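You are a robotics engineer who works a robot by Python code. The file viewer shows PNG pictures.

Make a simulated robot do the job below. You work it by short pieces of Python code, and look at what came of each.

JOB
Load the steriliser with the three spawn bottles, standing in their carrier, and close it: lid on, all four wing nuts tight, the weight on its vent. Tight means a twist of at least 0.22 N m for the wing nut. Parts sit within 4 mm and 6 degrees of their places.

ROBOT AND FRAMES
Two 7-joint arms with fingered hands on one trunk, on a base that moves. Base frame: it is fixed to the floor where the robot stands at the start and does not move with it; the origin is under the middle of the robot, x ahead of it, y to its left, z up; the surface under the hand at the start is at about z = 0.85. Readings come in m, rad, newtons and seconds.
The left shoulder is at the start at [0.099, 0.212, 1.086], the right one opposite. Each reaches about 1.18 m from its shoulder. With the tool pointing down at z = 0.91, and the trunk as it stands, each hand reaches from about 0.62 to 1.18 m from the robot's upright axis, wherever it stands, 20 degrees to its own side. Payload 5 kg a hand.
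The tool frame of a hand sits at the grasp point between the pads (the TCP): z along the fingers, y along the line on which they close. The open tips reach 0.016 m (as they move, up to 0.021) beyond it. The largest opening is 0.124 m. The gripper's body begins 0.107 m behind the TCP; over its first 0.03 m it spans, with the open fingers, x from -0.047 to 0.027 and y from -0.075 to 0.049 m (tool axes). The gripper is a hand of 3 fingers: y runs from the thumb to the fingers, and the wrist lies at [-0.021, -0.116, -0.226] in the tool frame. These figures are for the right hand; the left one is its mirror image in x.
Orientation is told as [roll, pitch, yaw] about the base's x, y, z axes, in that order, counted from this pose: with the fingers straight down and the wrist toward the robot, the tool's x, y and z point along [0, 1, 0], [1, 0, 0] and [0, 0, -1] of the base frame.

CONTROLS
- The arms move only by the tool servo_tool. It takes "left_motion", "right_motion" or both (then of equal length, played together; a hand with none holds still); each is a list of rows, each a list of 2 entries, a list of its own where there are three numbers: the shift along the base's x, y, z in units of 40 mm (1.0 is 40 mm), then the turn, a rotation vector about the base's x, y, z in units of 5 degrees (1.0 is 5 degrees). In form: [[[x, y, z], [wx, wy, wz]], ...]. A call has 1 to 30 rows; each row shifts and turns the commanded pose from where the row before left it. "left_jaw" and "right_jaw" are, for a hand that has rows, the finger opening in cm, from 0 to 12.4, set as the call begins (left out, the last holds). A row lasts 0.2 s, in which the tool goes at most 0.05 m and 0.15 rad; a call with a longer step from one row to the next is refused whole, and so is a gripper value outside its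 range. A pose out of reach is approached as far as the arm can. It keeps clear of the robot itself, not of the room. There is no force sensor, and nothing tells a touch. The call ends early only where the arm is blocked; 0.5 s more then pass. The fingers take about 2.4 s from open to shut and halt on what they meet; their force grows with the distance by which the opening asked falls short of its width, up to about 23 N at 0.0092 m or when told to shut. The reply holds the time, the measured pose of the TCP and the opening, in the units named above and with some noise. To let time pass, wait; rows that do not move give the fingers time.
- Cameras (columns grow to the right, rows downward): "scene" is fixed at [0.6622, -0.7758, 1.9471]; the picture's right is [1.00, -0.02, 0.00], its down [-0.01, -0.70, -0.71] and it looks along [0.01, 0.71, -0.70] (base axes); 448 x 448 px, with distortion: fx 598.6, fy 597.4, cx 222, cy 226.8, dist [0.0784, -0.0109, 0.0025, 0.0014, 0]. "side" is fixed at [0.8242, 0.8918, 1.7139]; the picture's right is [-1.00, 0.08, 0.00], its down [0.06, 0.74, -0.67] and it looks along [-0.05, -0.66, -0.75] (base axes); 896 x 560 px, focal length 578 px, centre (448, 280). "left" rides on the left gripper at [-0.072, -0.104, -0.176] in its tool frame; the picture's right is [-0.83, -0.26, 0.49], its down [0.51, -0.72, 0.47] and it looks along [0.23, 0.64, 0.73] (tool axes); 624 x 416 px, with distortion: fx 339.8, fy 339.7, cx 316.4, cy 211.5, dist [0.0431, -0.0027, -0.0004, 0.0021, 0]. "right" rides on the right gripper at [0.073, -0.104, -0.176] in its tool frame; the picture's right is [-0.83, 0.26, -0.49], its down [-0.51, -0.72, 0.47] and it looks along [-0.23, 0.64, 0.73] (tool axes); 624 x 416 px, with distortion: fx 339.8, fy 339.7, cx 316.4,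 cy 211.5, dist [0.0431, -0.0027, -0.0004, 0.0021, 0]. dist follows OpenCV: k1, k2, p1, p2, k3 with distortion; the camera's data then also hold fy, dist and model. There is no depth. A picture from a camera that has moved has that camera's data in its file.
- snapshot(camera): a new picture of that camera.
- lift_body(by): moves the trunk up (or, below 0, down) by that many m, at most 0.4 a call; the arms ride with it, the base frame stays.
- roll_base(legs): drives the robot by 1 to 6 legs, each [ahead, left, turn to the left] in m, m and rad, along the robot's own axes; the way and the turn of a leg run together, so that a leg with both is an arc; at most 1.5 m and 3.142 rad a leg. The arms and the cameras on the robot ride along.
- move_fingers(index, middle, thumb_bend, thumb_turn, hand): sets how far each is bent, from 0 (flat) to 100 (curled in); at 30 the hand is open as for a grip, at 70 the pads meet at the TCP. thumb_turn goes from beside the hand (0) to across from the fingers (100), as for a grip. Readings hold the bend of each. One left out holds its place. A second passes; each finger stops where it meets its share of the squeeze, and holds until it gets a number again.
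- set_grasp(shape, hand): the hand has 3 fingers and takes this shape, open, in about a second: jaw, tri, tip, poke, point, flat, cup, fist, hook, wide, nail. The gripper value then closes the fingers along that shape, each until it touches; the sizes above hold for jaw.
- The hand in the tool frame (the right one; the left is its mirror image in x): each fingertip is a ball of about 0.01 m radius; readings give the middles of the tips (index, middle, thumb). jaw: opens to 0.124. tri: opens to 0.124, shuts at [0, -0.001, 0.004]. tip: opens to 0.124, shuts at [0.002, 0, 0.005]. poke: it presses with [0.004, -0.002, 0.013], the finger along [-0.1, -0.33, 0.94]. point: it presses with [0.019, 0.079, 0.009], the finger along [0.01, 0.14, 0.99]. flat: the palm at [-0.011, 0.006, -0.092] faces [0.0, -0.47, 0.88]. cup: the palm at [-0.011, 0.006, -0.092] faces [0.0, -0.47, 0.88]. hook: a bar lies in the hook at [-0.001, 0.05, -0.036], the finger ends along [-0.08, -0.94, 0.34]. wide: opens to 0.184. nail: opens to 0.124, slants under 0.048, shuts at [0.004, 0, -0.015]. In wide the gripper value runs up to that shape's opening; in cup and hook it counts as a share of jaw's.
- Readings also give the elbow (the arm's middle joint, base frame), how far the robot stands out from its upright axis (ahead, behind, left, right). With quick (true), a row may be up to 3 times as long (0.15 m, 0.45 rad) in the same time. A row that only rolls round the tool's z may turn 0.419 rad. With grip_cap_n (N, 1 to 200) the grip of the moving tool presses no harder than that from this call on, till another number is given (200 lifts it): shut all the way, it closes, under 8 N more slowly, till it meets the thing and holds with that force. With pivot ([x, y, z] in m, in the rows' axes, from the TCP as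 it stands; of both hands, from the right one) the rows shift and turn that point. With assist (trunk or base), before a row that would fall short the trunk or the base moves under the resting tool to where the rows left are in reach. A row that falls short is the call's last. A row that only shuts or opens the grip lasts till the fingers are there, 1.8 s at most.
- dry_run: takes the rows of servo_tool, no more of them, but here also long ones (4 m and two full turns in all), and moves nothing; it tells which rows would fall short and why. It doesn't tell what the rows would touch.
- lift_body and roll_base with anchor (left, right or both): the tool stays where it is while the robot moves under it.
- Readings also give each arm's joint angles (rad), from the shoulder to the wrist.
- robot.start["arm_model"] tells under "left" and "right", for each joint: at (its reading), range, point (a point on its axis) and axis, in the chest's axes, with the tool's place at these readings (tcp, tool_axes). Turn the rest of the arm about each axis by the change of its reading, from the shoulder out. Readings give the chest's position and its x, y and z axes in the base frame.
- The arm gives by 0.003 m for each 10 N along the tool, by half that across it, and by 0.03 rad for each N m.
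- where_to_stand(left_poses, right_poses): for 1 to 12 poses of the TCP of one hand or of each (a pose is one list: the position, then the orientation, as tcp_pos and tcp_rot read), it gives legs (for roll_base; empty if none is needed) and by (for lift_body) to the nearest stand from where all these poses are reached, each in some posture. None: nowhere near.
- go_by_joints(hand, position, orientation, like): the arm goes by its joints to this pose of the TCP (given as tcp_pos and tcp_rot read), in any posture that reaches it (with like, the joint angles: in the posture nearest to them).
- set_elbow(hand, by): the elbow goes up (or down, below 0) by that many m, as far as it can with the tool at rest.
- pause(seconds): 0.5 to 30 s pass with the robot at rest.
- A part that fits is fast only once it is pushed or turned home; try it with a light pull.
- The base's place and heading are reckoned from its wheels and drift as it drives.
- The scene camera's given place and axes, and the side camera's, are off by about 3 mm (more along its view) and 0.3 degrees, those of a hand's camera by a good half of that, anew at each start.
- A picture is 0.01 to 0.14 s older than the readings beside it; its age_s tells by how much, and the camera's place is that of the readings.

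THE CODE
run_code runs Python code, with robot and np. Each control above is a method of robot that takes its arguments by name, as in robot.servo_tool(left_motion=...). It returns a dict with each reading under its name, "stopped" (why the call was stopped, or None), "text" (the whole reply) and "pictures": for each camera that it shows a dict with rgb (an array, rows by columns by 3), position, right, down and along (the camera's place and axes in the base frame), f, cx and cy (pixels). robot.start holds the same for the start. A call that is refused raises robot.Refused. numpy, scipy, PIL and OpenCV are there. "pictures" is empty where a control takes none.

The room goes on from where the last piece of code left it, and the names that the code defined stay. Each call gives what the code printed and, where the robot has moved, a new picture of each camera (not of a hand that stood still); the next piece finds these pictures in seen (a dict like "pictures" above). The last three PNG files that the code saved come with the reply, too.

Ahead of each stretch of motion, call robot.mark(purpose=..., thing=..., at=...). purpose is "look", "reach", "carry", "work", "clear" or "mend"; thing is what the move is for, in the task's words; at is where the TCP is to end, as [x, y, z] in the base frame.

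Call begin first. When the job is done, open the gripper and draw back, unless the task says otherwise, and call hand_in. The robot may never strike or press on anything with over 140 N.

Request:
begin()

```text
The code runs in /workdir/runs/start0.
clock: 0.0
left_tcp_pos: [0.7104, 0.484, 1.1947]
left_tcp_rot: [0.001, 0.001, -0.002]
left_gripper_width: 0.1238
left_shape: jaw
left_bend: [30.0, 30.0, 30.0, 97.0]
left_fingertips: [[-0.0082, 0.0708, 0.0042], [0.0157, 0.0716, 0.0051], [-0.0001, -0.0717, 0.0025]]
left_joint angles: [1.929, 0.96, -0.316, 1.688, 1.101, -2.011, 0.305]
left_elbow: [0.3778, 0.5958, 1.0419]
right_tcp_pos: [0.6646, -0.0621, 1.1971]
right_tcp_rot: [-0.001, 0.0, 0.001]
right_gripper_width: 0.1238
right_shape: jaw
right_bend: [30.0, 30.0, 30.0, 97.0]
right_fingertips: [[0.0086, 0.0705, 0.0042], [-0.0152, 0.0725, 0.0043], [0.0, -0.0713, 0.0024]]
right_joint angles: [2.354, 0.571, -0.956, 1.95, 1.279, -2.011, 1.185]
right_elbow: [0.51, -0.4453, 1.171]
trunk travel left (down, up): [-0.275, 0.288]
robot x, y, heading: [-0.0027, 0.003, 0.001]
stands out: [0.806, 0.297, 0.688, 0.536]
chest position: [0.0831, -0.0003, 1.0973]
chest axes: [[0.8074, 0.0, -0.59], [0.0, 1.0, 0.0], [0.59, 0.0, 0.8074]]
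at 0 s; pictures: scene, right, left, side
```

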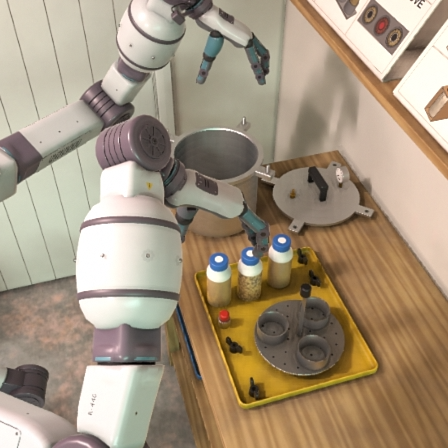

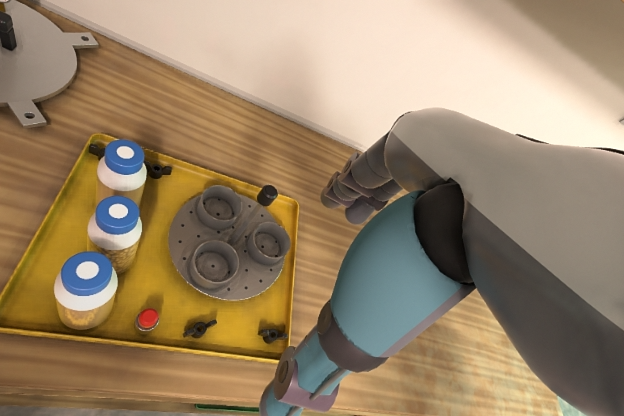

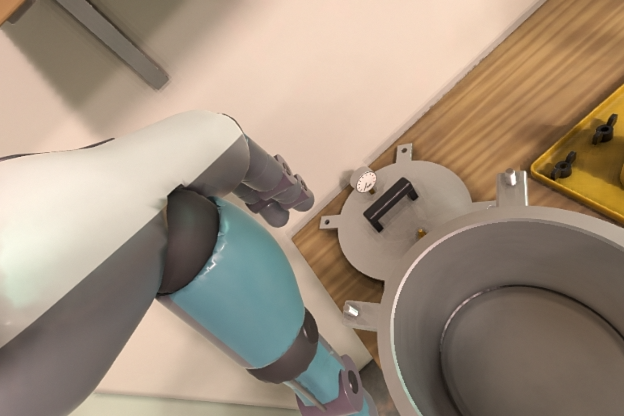

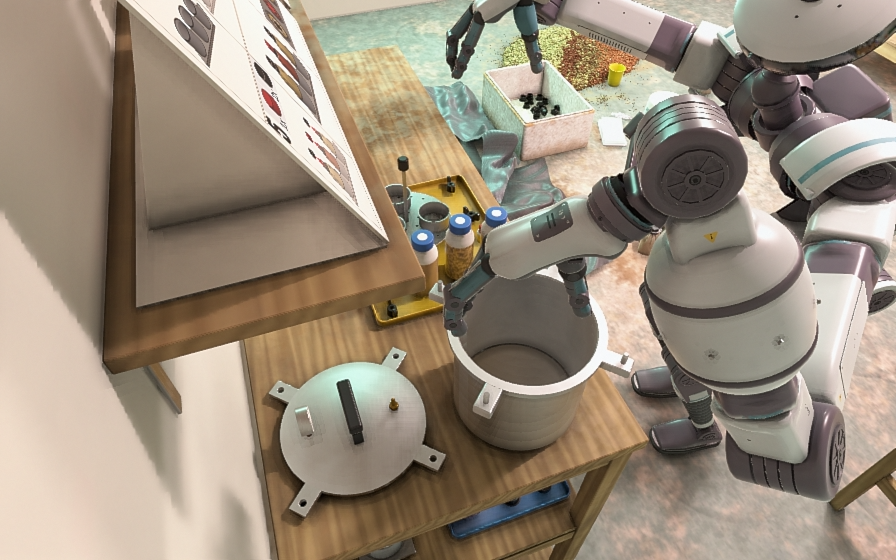

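```python
from PIL import Image
import cv2, json
print(robot.start.keys())
P0=robot.start['pictures']
for k,v in P0.items():
    print(k,{a:(b if a!='rgb' else b.shape) for a,b in v.items()})
    Image.fromarray(v['rgb']).save(f's0_{k}.png')
print(robot.start['arm_model'])
def crop(p,box,s,name):
    im=Image.fromarray(p['rgb'] if isinstance(p,dict) else p).crop(box)
    im=im.resize((im.width*s,im.height*s),Image.BICUBIC); im.save(name)
crop(P0['scene'],(160,100,400,420),4,'a.png')
crop(P0['side'],(240,130,660,540),3,'b.png')
crop(P0['right'],(0,100,330,400),4,'c.png')
```

```text
dict_keys(['stopped', 'text', 'clock', 'left_tcp_pos', 'left_tcp_rot', 'left_gripper_width', 'left_shape', 'left_bend', 'left_fingertips', 'left_joint angles', 'left_elbow', 'right_tcp_pos', 'right_tcp_rot', 'right_gripper_width', 'right_shape', 'right_bend', 'right_fingertips', 'right_joint angles', 'right_elbow', 'trunk travel left (down, up)', 'robot x, y, heading', 'stands out', 'chest position', 'chest axes', 'pictures', 'arm_model'])
scene {'position': array([ 0.6622, -0.7758,  1.9471]), 'right': array([ 0.9998, -0.018 ,  0.    ]), 'down': array([-0.0127, -0.7049, -0.7092]), 'along': array([ 0.0128,  0.7091, -0.705 ]), 'f': 598.6, 'cx': 222.0, 'cy': 226.8, 'fy': 597.4, 'dist': array([ 0.0784, -0.0109,  0.0025,  0.0014,  0.    ]), 'model': 'radial', 'age_s': 0.023, 'rgb': (448, 448, 3)}
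right {'position': array([0.5612, 0.0099, 1.3727]), 'right': array([ 0.261 , -0.8305,  0.4922]), 'down': array([-0.7227, -0.5061, -0.4707]), 'along': array([ 0.6399, -0.2329, -0.7323]), 'f': 339.8, 'cx': 316.4, 'cy': 211.5, 'fy': 339.7, 'dist': array([ 0.0431, -0.0027, -0.0004,  0.0021,  0.    ]), 'model': 'radial', 'age_s': 0.039, 'rgb': (416, 624, 3)}
left {'position': array([0.6054, 0.4109, 1.369 ]), 'right': array([-0.2611, -0.8313, -0.4908]), 'down': array([-0.722 ,  0.5056, -0.4723]), 'along': array([ 0.6407,  0.231 , -0.7322]), 'f': 339.8, 'cx': 316.4, 'cy': 211.5, 'fy': 339.7, 'dist': array([ 0.0431, -0.0027, -0.0004,  0.0021,  0.    ]), 'model': 'radial', 'age_s': 0.028, 'rgb': (416, 624, 3)}
side {'position': array([0.8242, 0.8918, 1.7139]), 'right': array([-0.997 ,  0.0778,  0.    ]), 'down': array([ 0.0581,  0.7441, -0.6655]), 'along': array([-0.0518, -0.6635, -0.7464]), 'f': 578.4, 'cx': 448.0, 'cy': 280.0, 'age_s': 0.048, 'rgb': (560, 896, 3)}
{'left': {'at': [1.92841, 0.95958, -0.31556, 1.68808, 1.10148, -2.0101, 0.30613], 'range': [[-1.15192, 2.96706], [-0.40143, 2.56563], [-2.56563, 2.56563], [0.03491, 2.51327], [-2.86234, 2.86234], [-2.00713, 2.00713], [-3.00197, 3.00197]], 'point': [[0.02, 0.1279, 0.0], [0.02, 0.2117, 0.0], [0.0971, 0.3293, 0.0288], [0.2738, 0.5971, 0.1313], [0.2703, 0.587, 0.2767], [0.2232, 0.5051, 0.5617], [0.2758, 0.5051, 0.5458]], 'axis': [[0.0, -1.0, 0.0], [-0.3501, 0.0, 0.9367], [-0.5376, -0.8189, -0.2009], [0.8379, -0.5455, -0.0181], [0.157, 0.2727, -0.9492], [-0.0873, -0.9535, -0.2884], [-0.9571, 0.0, 0.2897]], 'slides': [False, False, False, False, False, False, False], 'tcp': [0.4497, 0.4838, 0.448], 'tool_axes': [[-0.0001, 1.0, -0.0001], [0.8074, 0.0001, 0.59], [0.59, -0.0001, -0.8074]]}, 'right': {'at': [2.35427, 0.5702, -0.95644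, 1.94866, 1.27985, -2.0101, 1.18543], 'range': [[-1.15192, 2.96706], [-0.40143, 2.56563], [-2.56563, 2.56563], [0.03491, 2.51327], [-2.86234, 2.86234], [-2.00713, 2.00713], [-3.00197, 3.00197]], 'point': [[0.02, -0.128, 0.0], [0.02, -0.2117, 0.0], [0.1056, -0.2892, 0.0853], [0.3019, -0.4453, 0.3101], [0.2771, -0.3357, 0.403], [0.1847, -0.0839, 0.538], [0.2373, -0.0839, 0.522]], 'axis': [[0.0, -1.0, 0.0], [0.7058, 0.0, -0.7084], [0.5963, -0.5398, 0.5941], [-0.7972, -0.4852, 0.3593], [-0.3077, 0.8385, 0.4497], [0.269, -0.3767, 0.8864], [0.9569, -0.0002, -0.2904]], 'slides': [False, False, False, False, False, False, False], 'tcp': [0.4111, -0.0626, 0.4241], 'tool_axes': [[0.0005, 1.0, 0.0007], [0.8078, -0.0008, 0.5894], [0.5894, 0.0003, -0.8078]]}}
at 0 s; pictures: a.png, b.png, c.png
```

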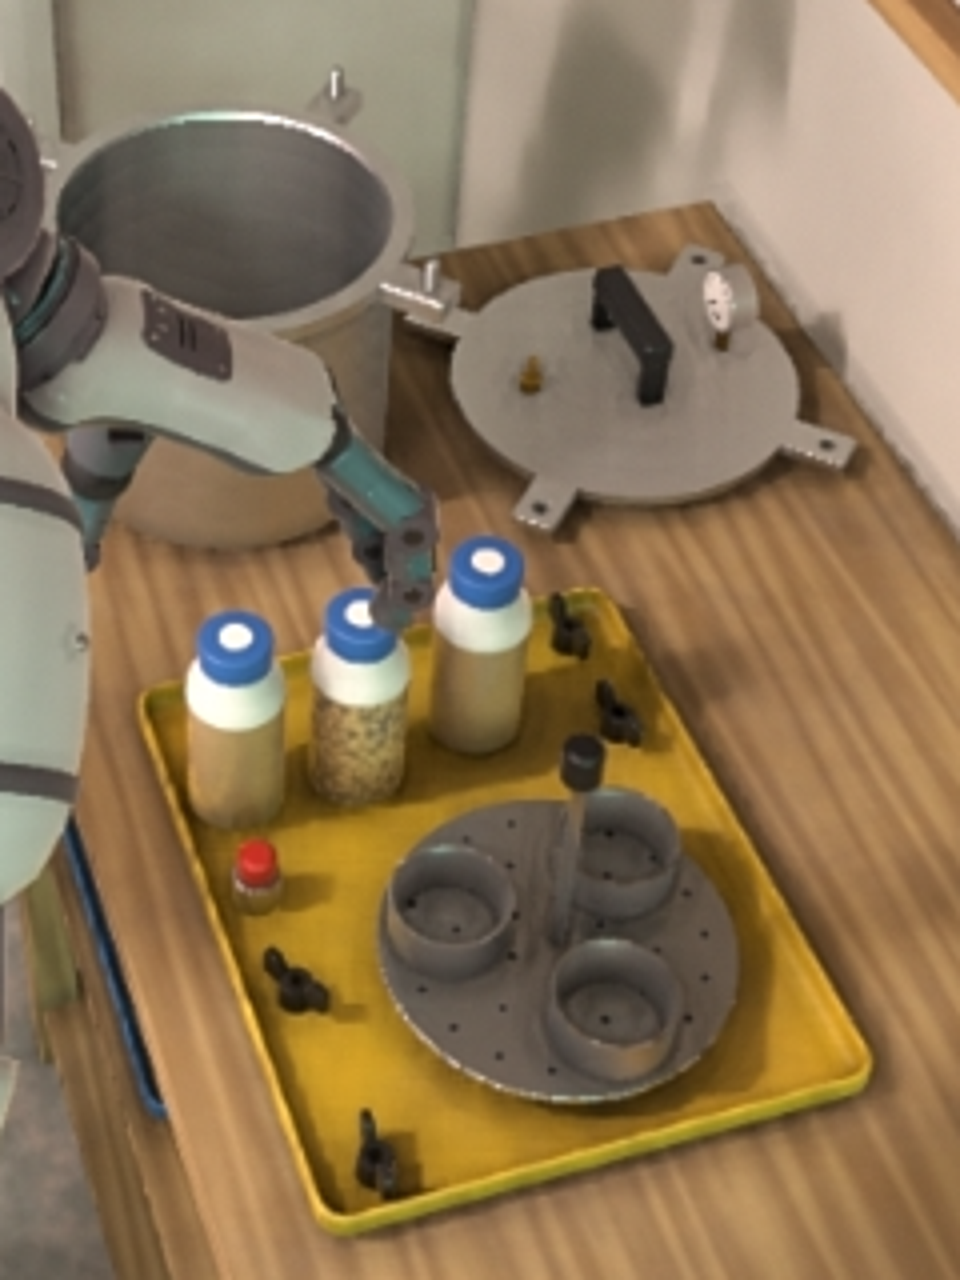

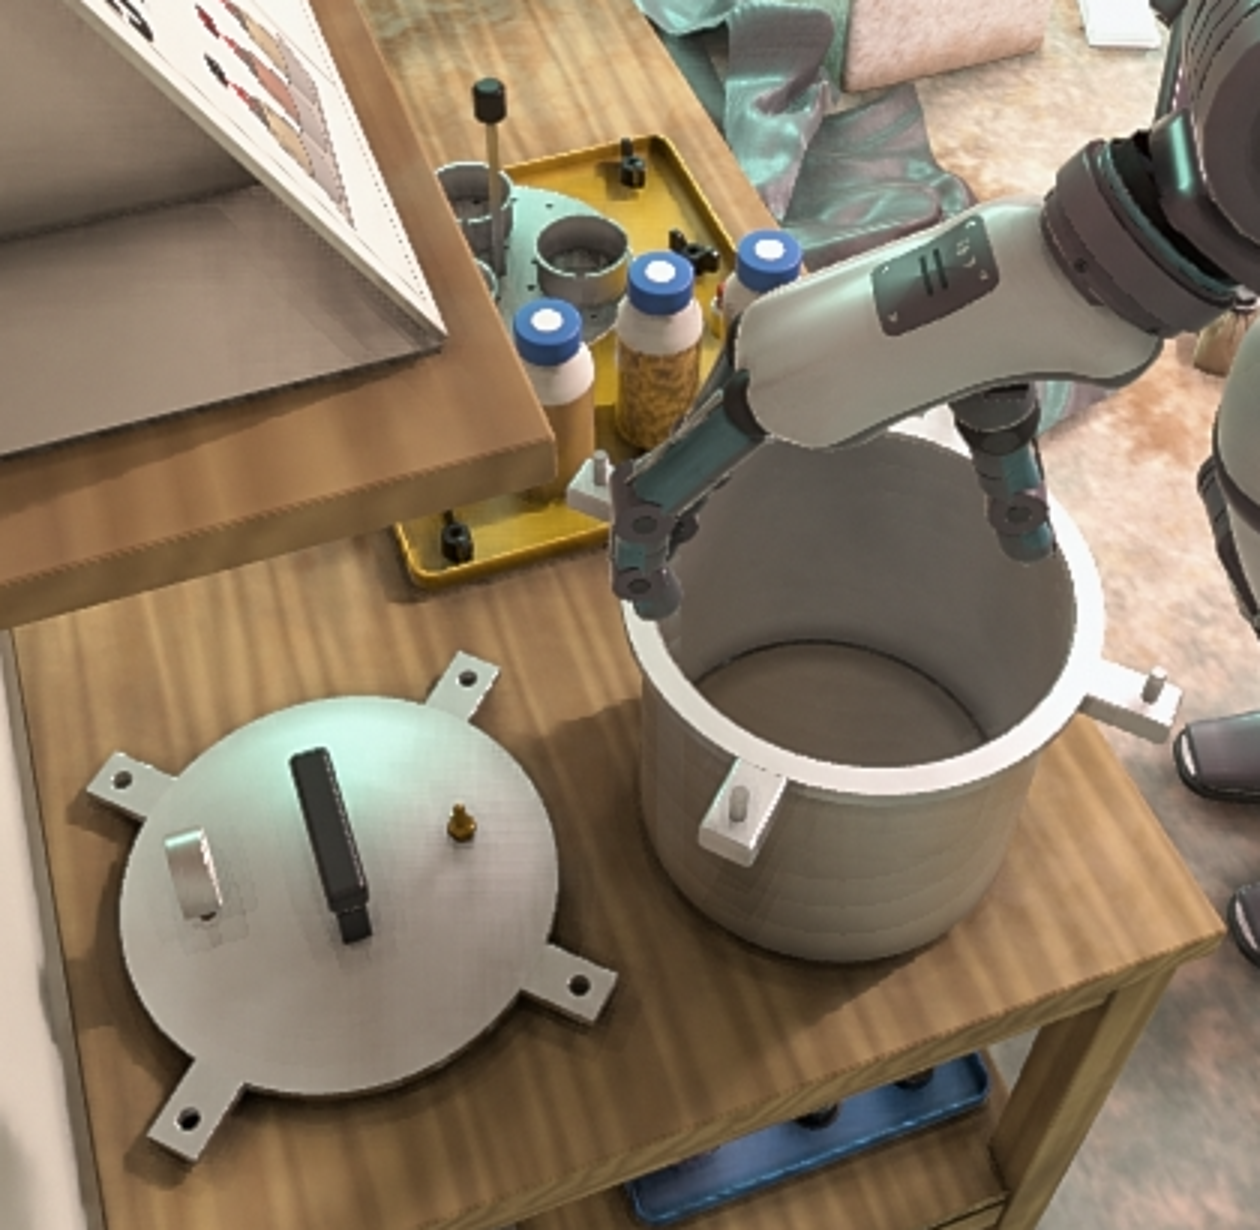

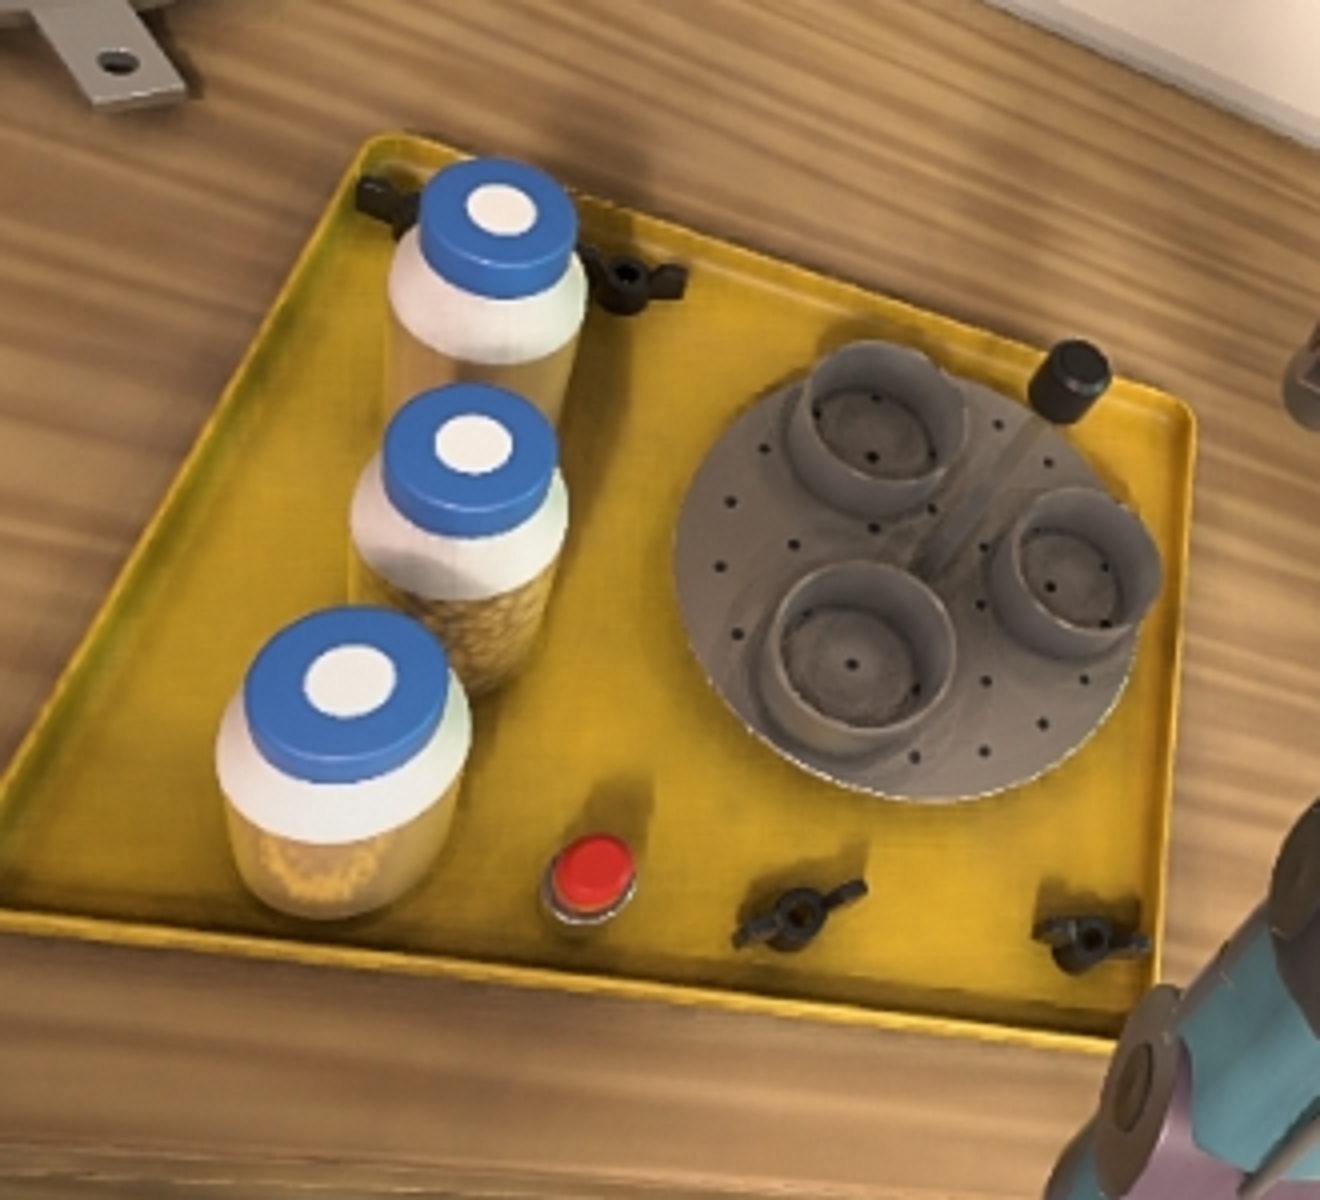

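```python
from scipy.spatial.transform import Rotation as Rot
from scipy.optimize import least_squares
from PIL import ImageDraw
def Kof(p):
    return np.array([[p['f'],0,p['cx']],[0,p.get('fy',p['f']),p['cy']],[0,0,1.]]), np.array(p.get('dist',np.zeros(5)),float)
def Rof(p):
    R=np.array([p['right'],p['down'],p['along']],float)
    U,_,Vt=np.linalg.svd(R); return U@Vt
def proj(p,X):
    X=np.atleast_2d(np.array(X,float)); K,d=Kof(p)
    Xc=(X-p['position'])@Rof(p).T
    uv,_=cv2.projectPoints(Xc.reshape(-1,1,3),np.zeros(3),np.zeros(3),K,d)
    return uv.reshape(-1,2)
def ray(p,uv):
    K,d=Kof(p)
    n=cv2.undistortPoints(np.array([[uv]],float),K,d).ravel()
    v=Rof(p).T@np.array([n[0],n[1],1]); return np.array(p['position'],float),v/np.linalg.norm(v)
def onz(p,uv,z):
    o,v=ray(p,uv); return o+v*(z-o[2])/v[2]
def tri(obs):
    A=np.zeros((3,3));b=np.zeros(3)
    for p,uv in obs:
        o,v=ray(p,uv); M=np.eye(3)-np.outer(v,v); w=1
        A+=M;b+=M@o
    X=np.linalg.solve(A,b)
    f=lambda X: np.concatenate([proj(p,X)[0]-np.array(uv) for p,uv in obs])
    r=least_squares(f,X)
    return r.x, np.round(r.fun,1)
def cropg(p,box,s,name,step=10,pts=None,gam=1.0):
    arr=p['rgb']
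    if gam!=1: arr=(255*(arr/255.)**gam).astype(np.uint8)
    im=Image.fromarray(arr).crop(box)
    im=im.resize((im.width*s,im.height*s),Image.BICUBIC); d=ImageDraw.Draw(im)
    if step:
      for x in range((box[0]//step+1)*step,box[2],step):
        X=(x-box[0]+0.5)*s; d.line([X,0,X,8],fill=(255,0,0)); d.text((X-8,10),str(x),fill=(255,0,0))
      for y in range((box[1]//step+1)*step,box[3],step):
        Y=(y-box[1]+0.5)*s; d.line([0,Y,8,Y],fill=(255,0,0)); d.text((10,Y-5),str(y),fill=(255,0,0))
    if pts is not None:
        for u,v in pts:
            X=(u-box[0]+0.5)*s;Y=(v-box[1]+0.5)*s
            d.ellipse([X-1.5,Y-1.5,X+1.5,Y+1.5],fill=(0,255,0))
    im.save(name); return im
def c2p(box,s,X,Y): return (box[0]+X/s-0.5, box[1]+Y/s-0.5)
np.set_printoptions(precision=4,suppress=True,linewidth=160)
cropg(P0['left'],(300,80,624,416),4,'a.png',20)
cropg(P0['scene'],(280,0,448,180),5,'b.png',20)
cropg(P0['side'],(100,0,440,320),3,'c.png',20)
```

```text
at 0 s; pictures: a.png, b.png, c.png
```

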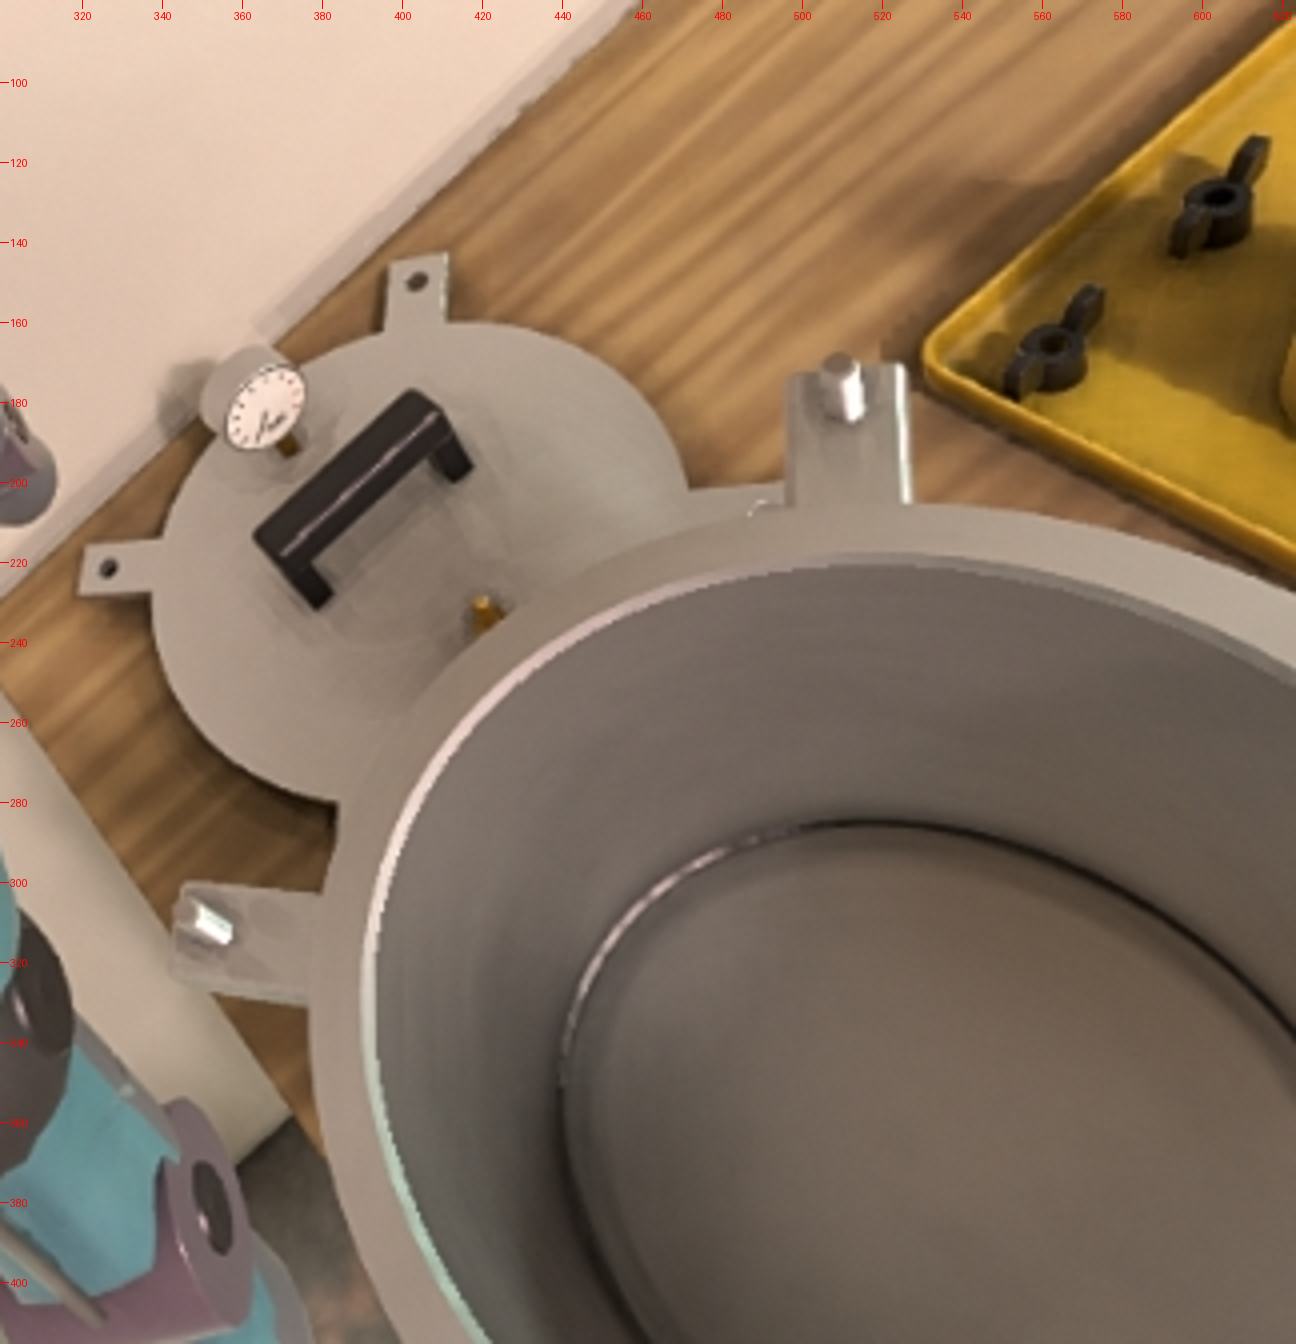

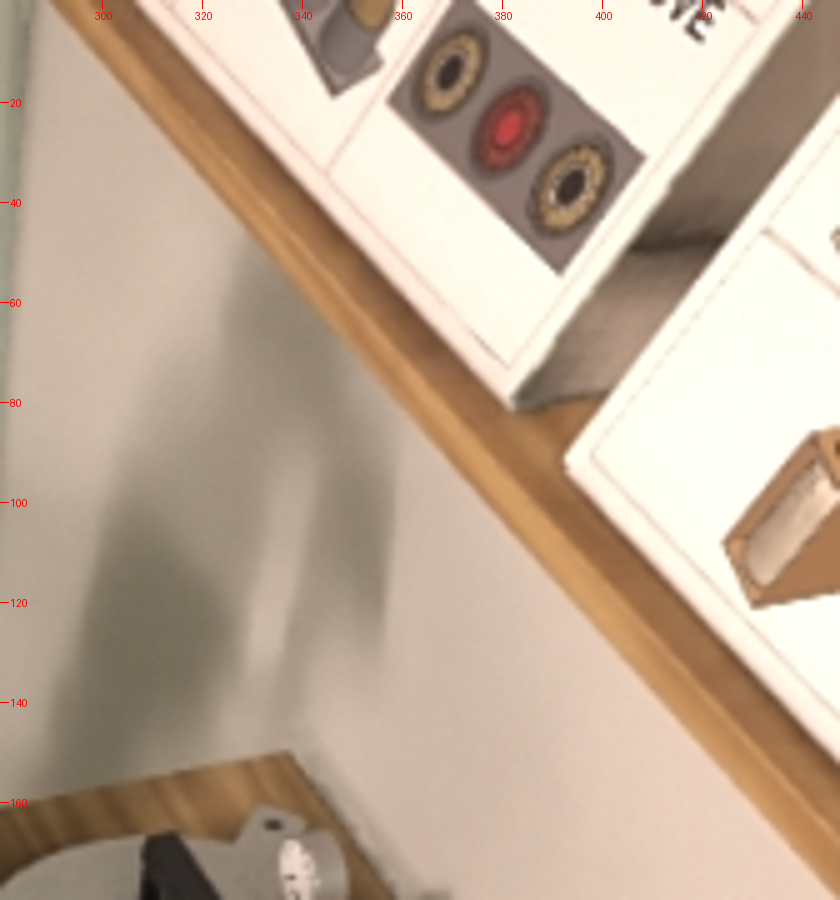

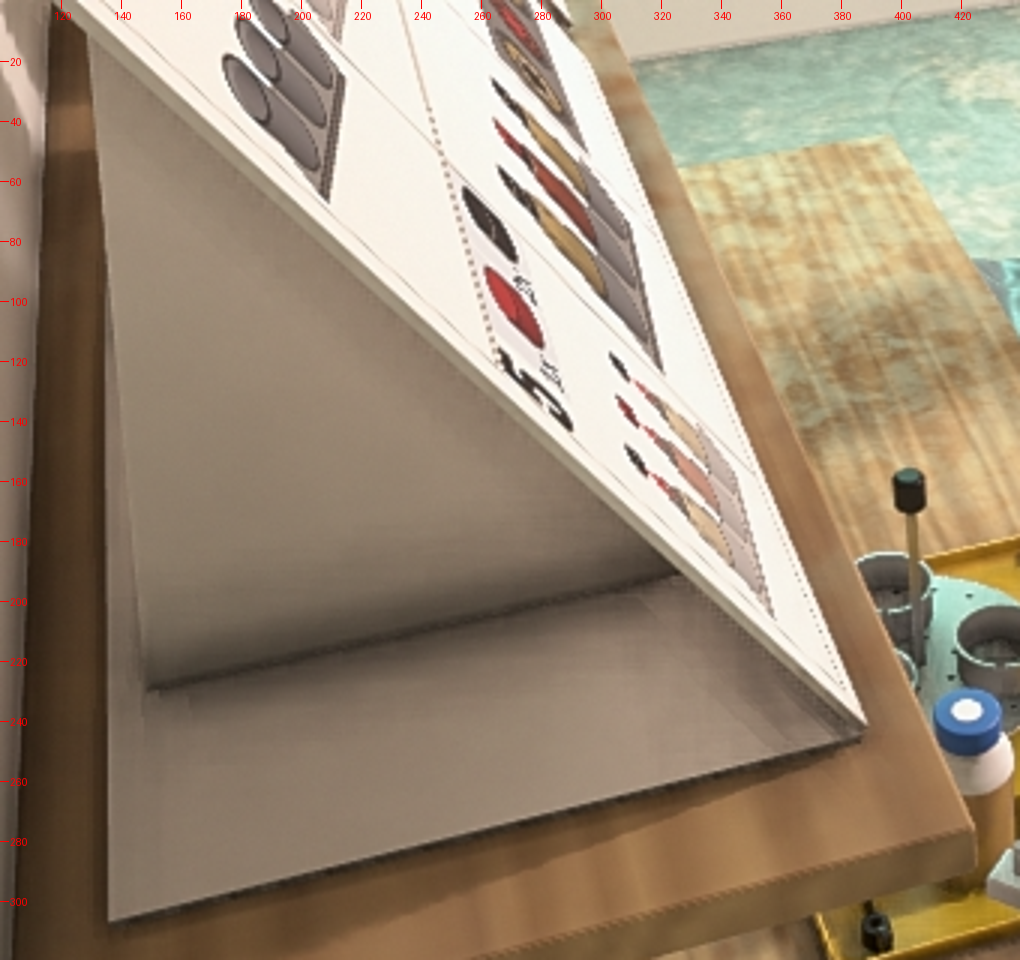

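```python
def snap(cam,n=4):
    ps=[robot.snapshot(camera=cam)['pictures'][cam] for i in range(n)]
    p=dict(ps[-1]); p['rgb']=np.mean([q['rgb'].astype(float) for q in ps],0).round().astype(np.uint8)
    for k in ['position','right','down','along']: p[k]=np.mean([q[k] for q in ps],0)
    return p
S0={c:snap(c,4) for c in ['scene','side','left','right']}
cropg(S0['scene'],(195,225,385,415),7,'a.png',10,gam=0.8)
cropg(S0['scene'],(160,105,385,245),6,'b.png',10,gam=0.8)
cropg(S0['side'],(260,330,460,530),6,'c.png',10)
```

```text
at 0 s; pictures: a.png, b.png, c.png
```

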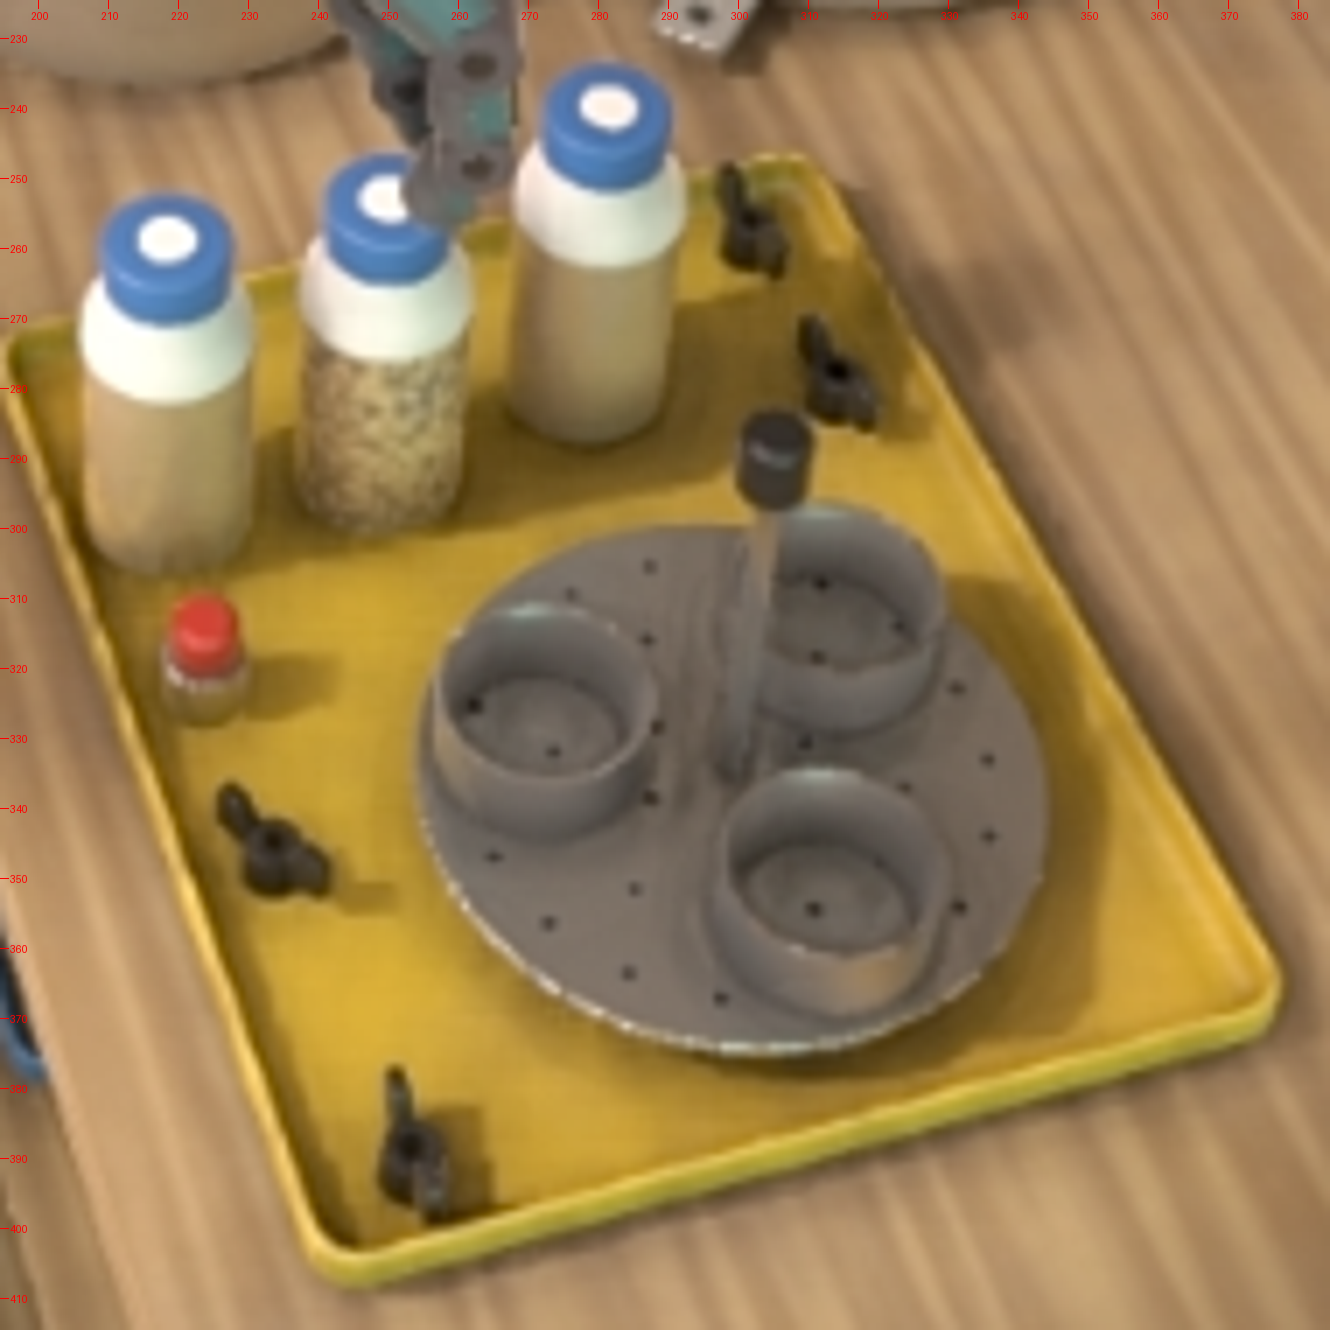

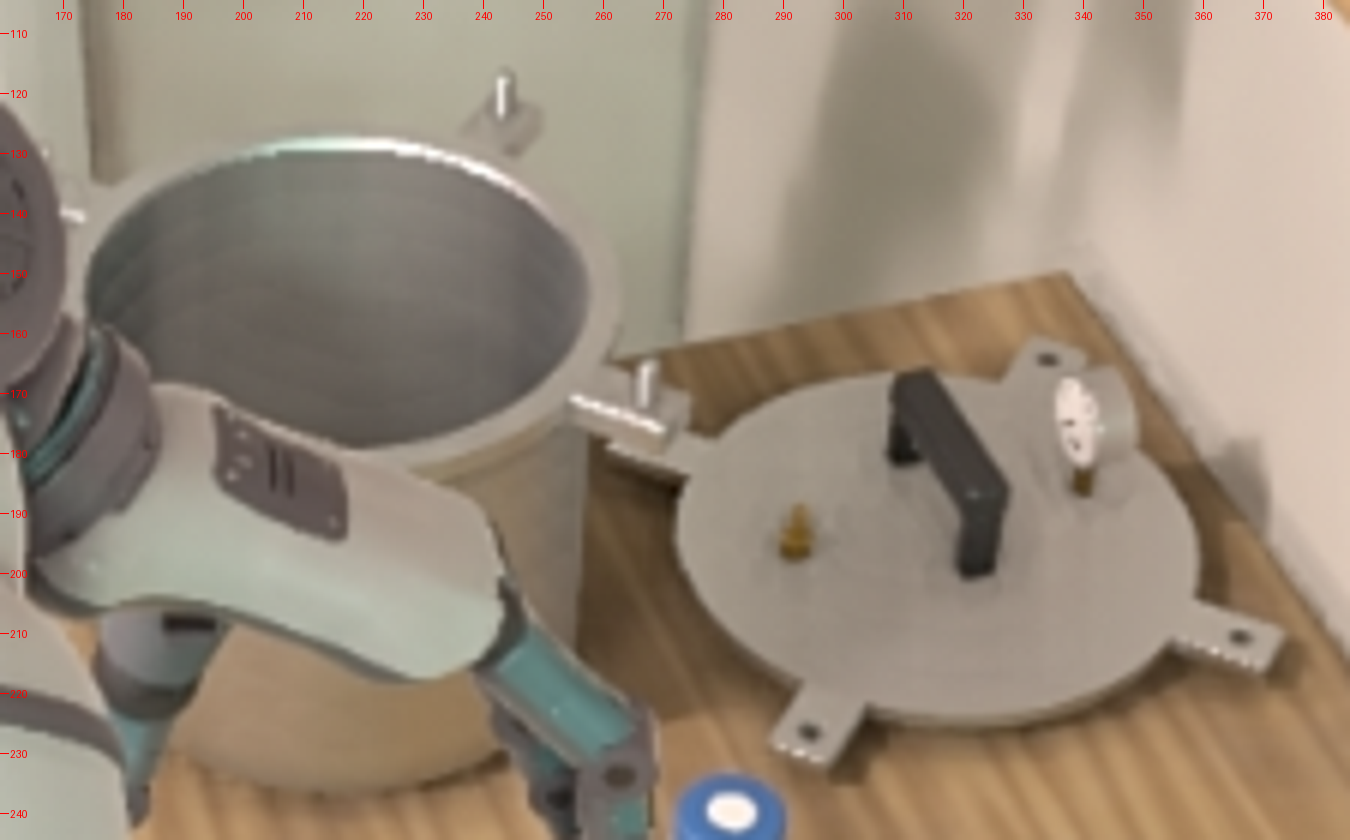

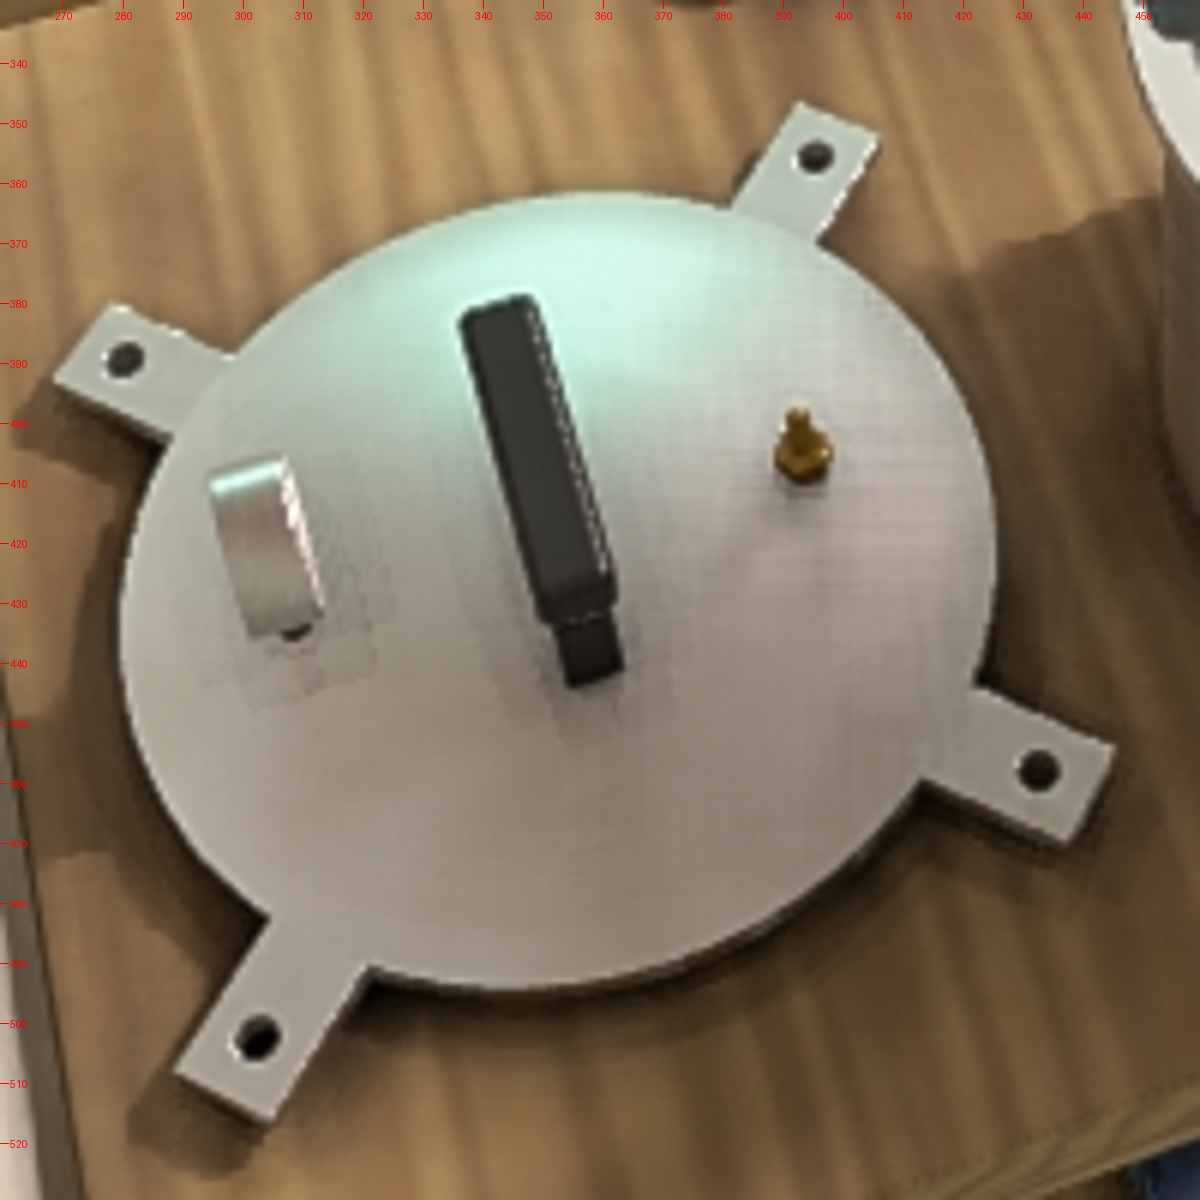

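```python
cropg(S0['side'],(420,255,650,460),6,'a.png',10)
cropg(S0['side'],(370,145,520,330),7,'b.png',10,gam=0.8)
cropg(S0['right'],(150,170,310,360),7,'c.png',10,gam=0.7)
```

```text
at 0 s; pictures: a.png, b.png, c.png
```

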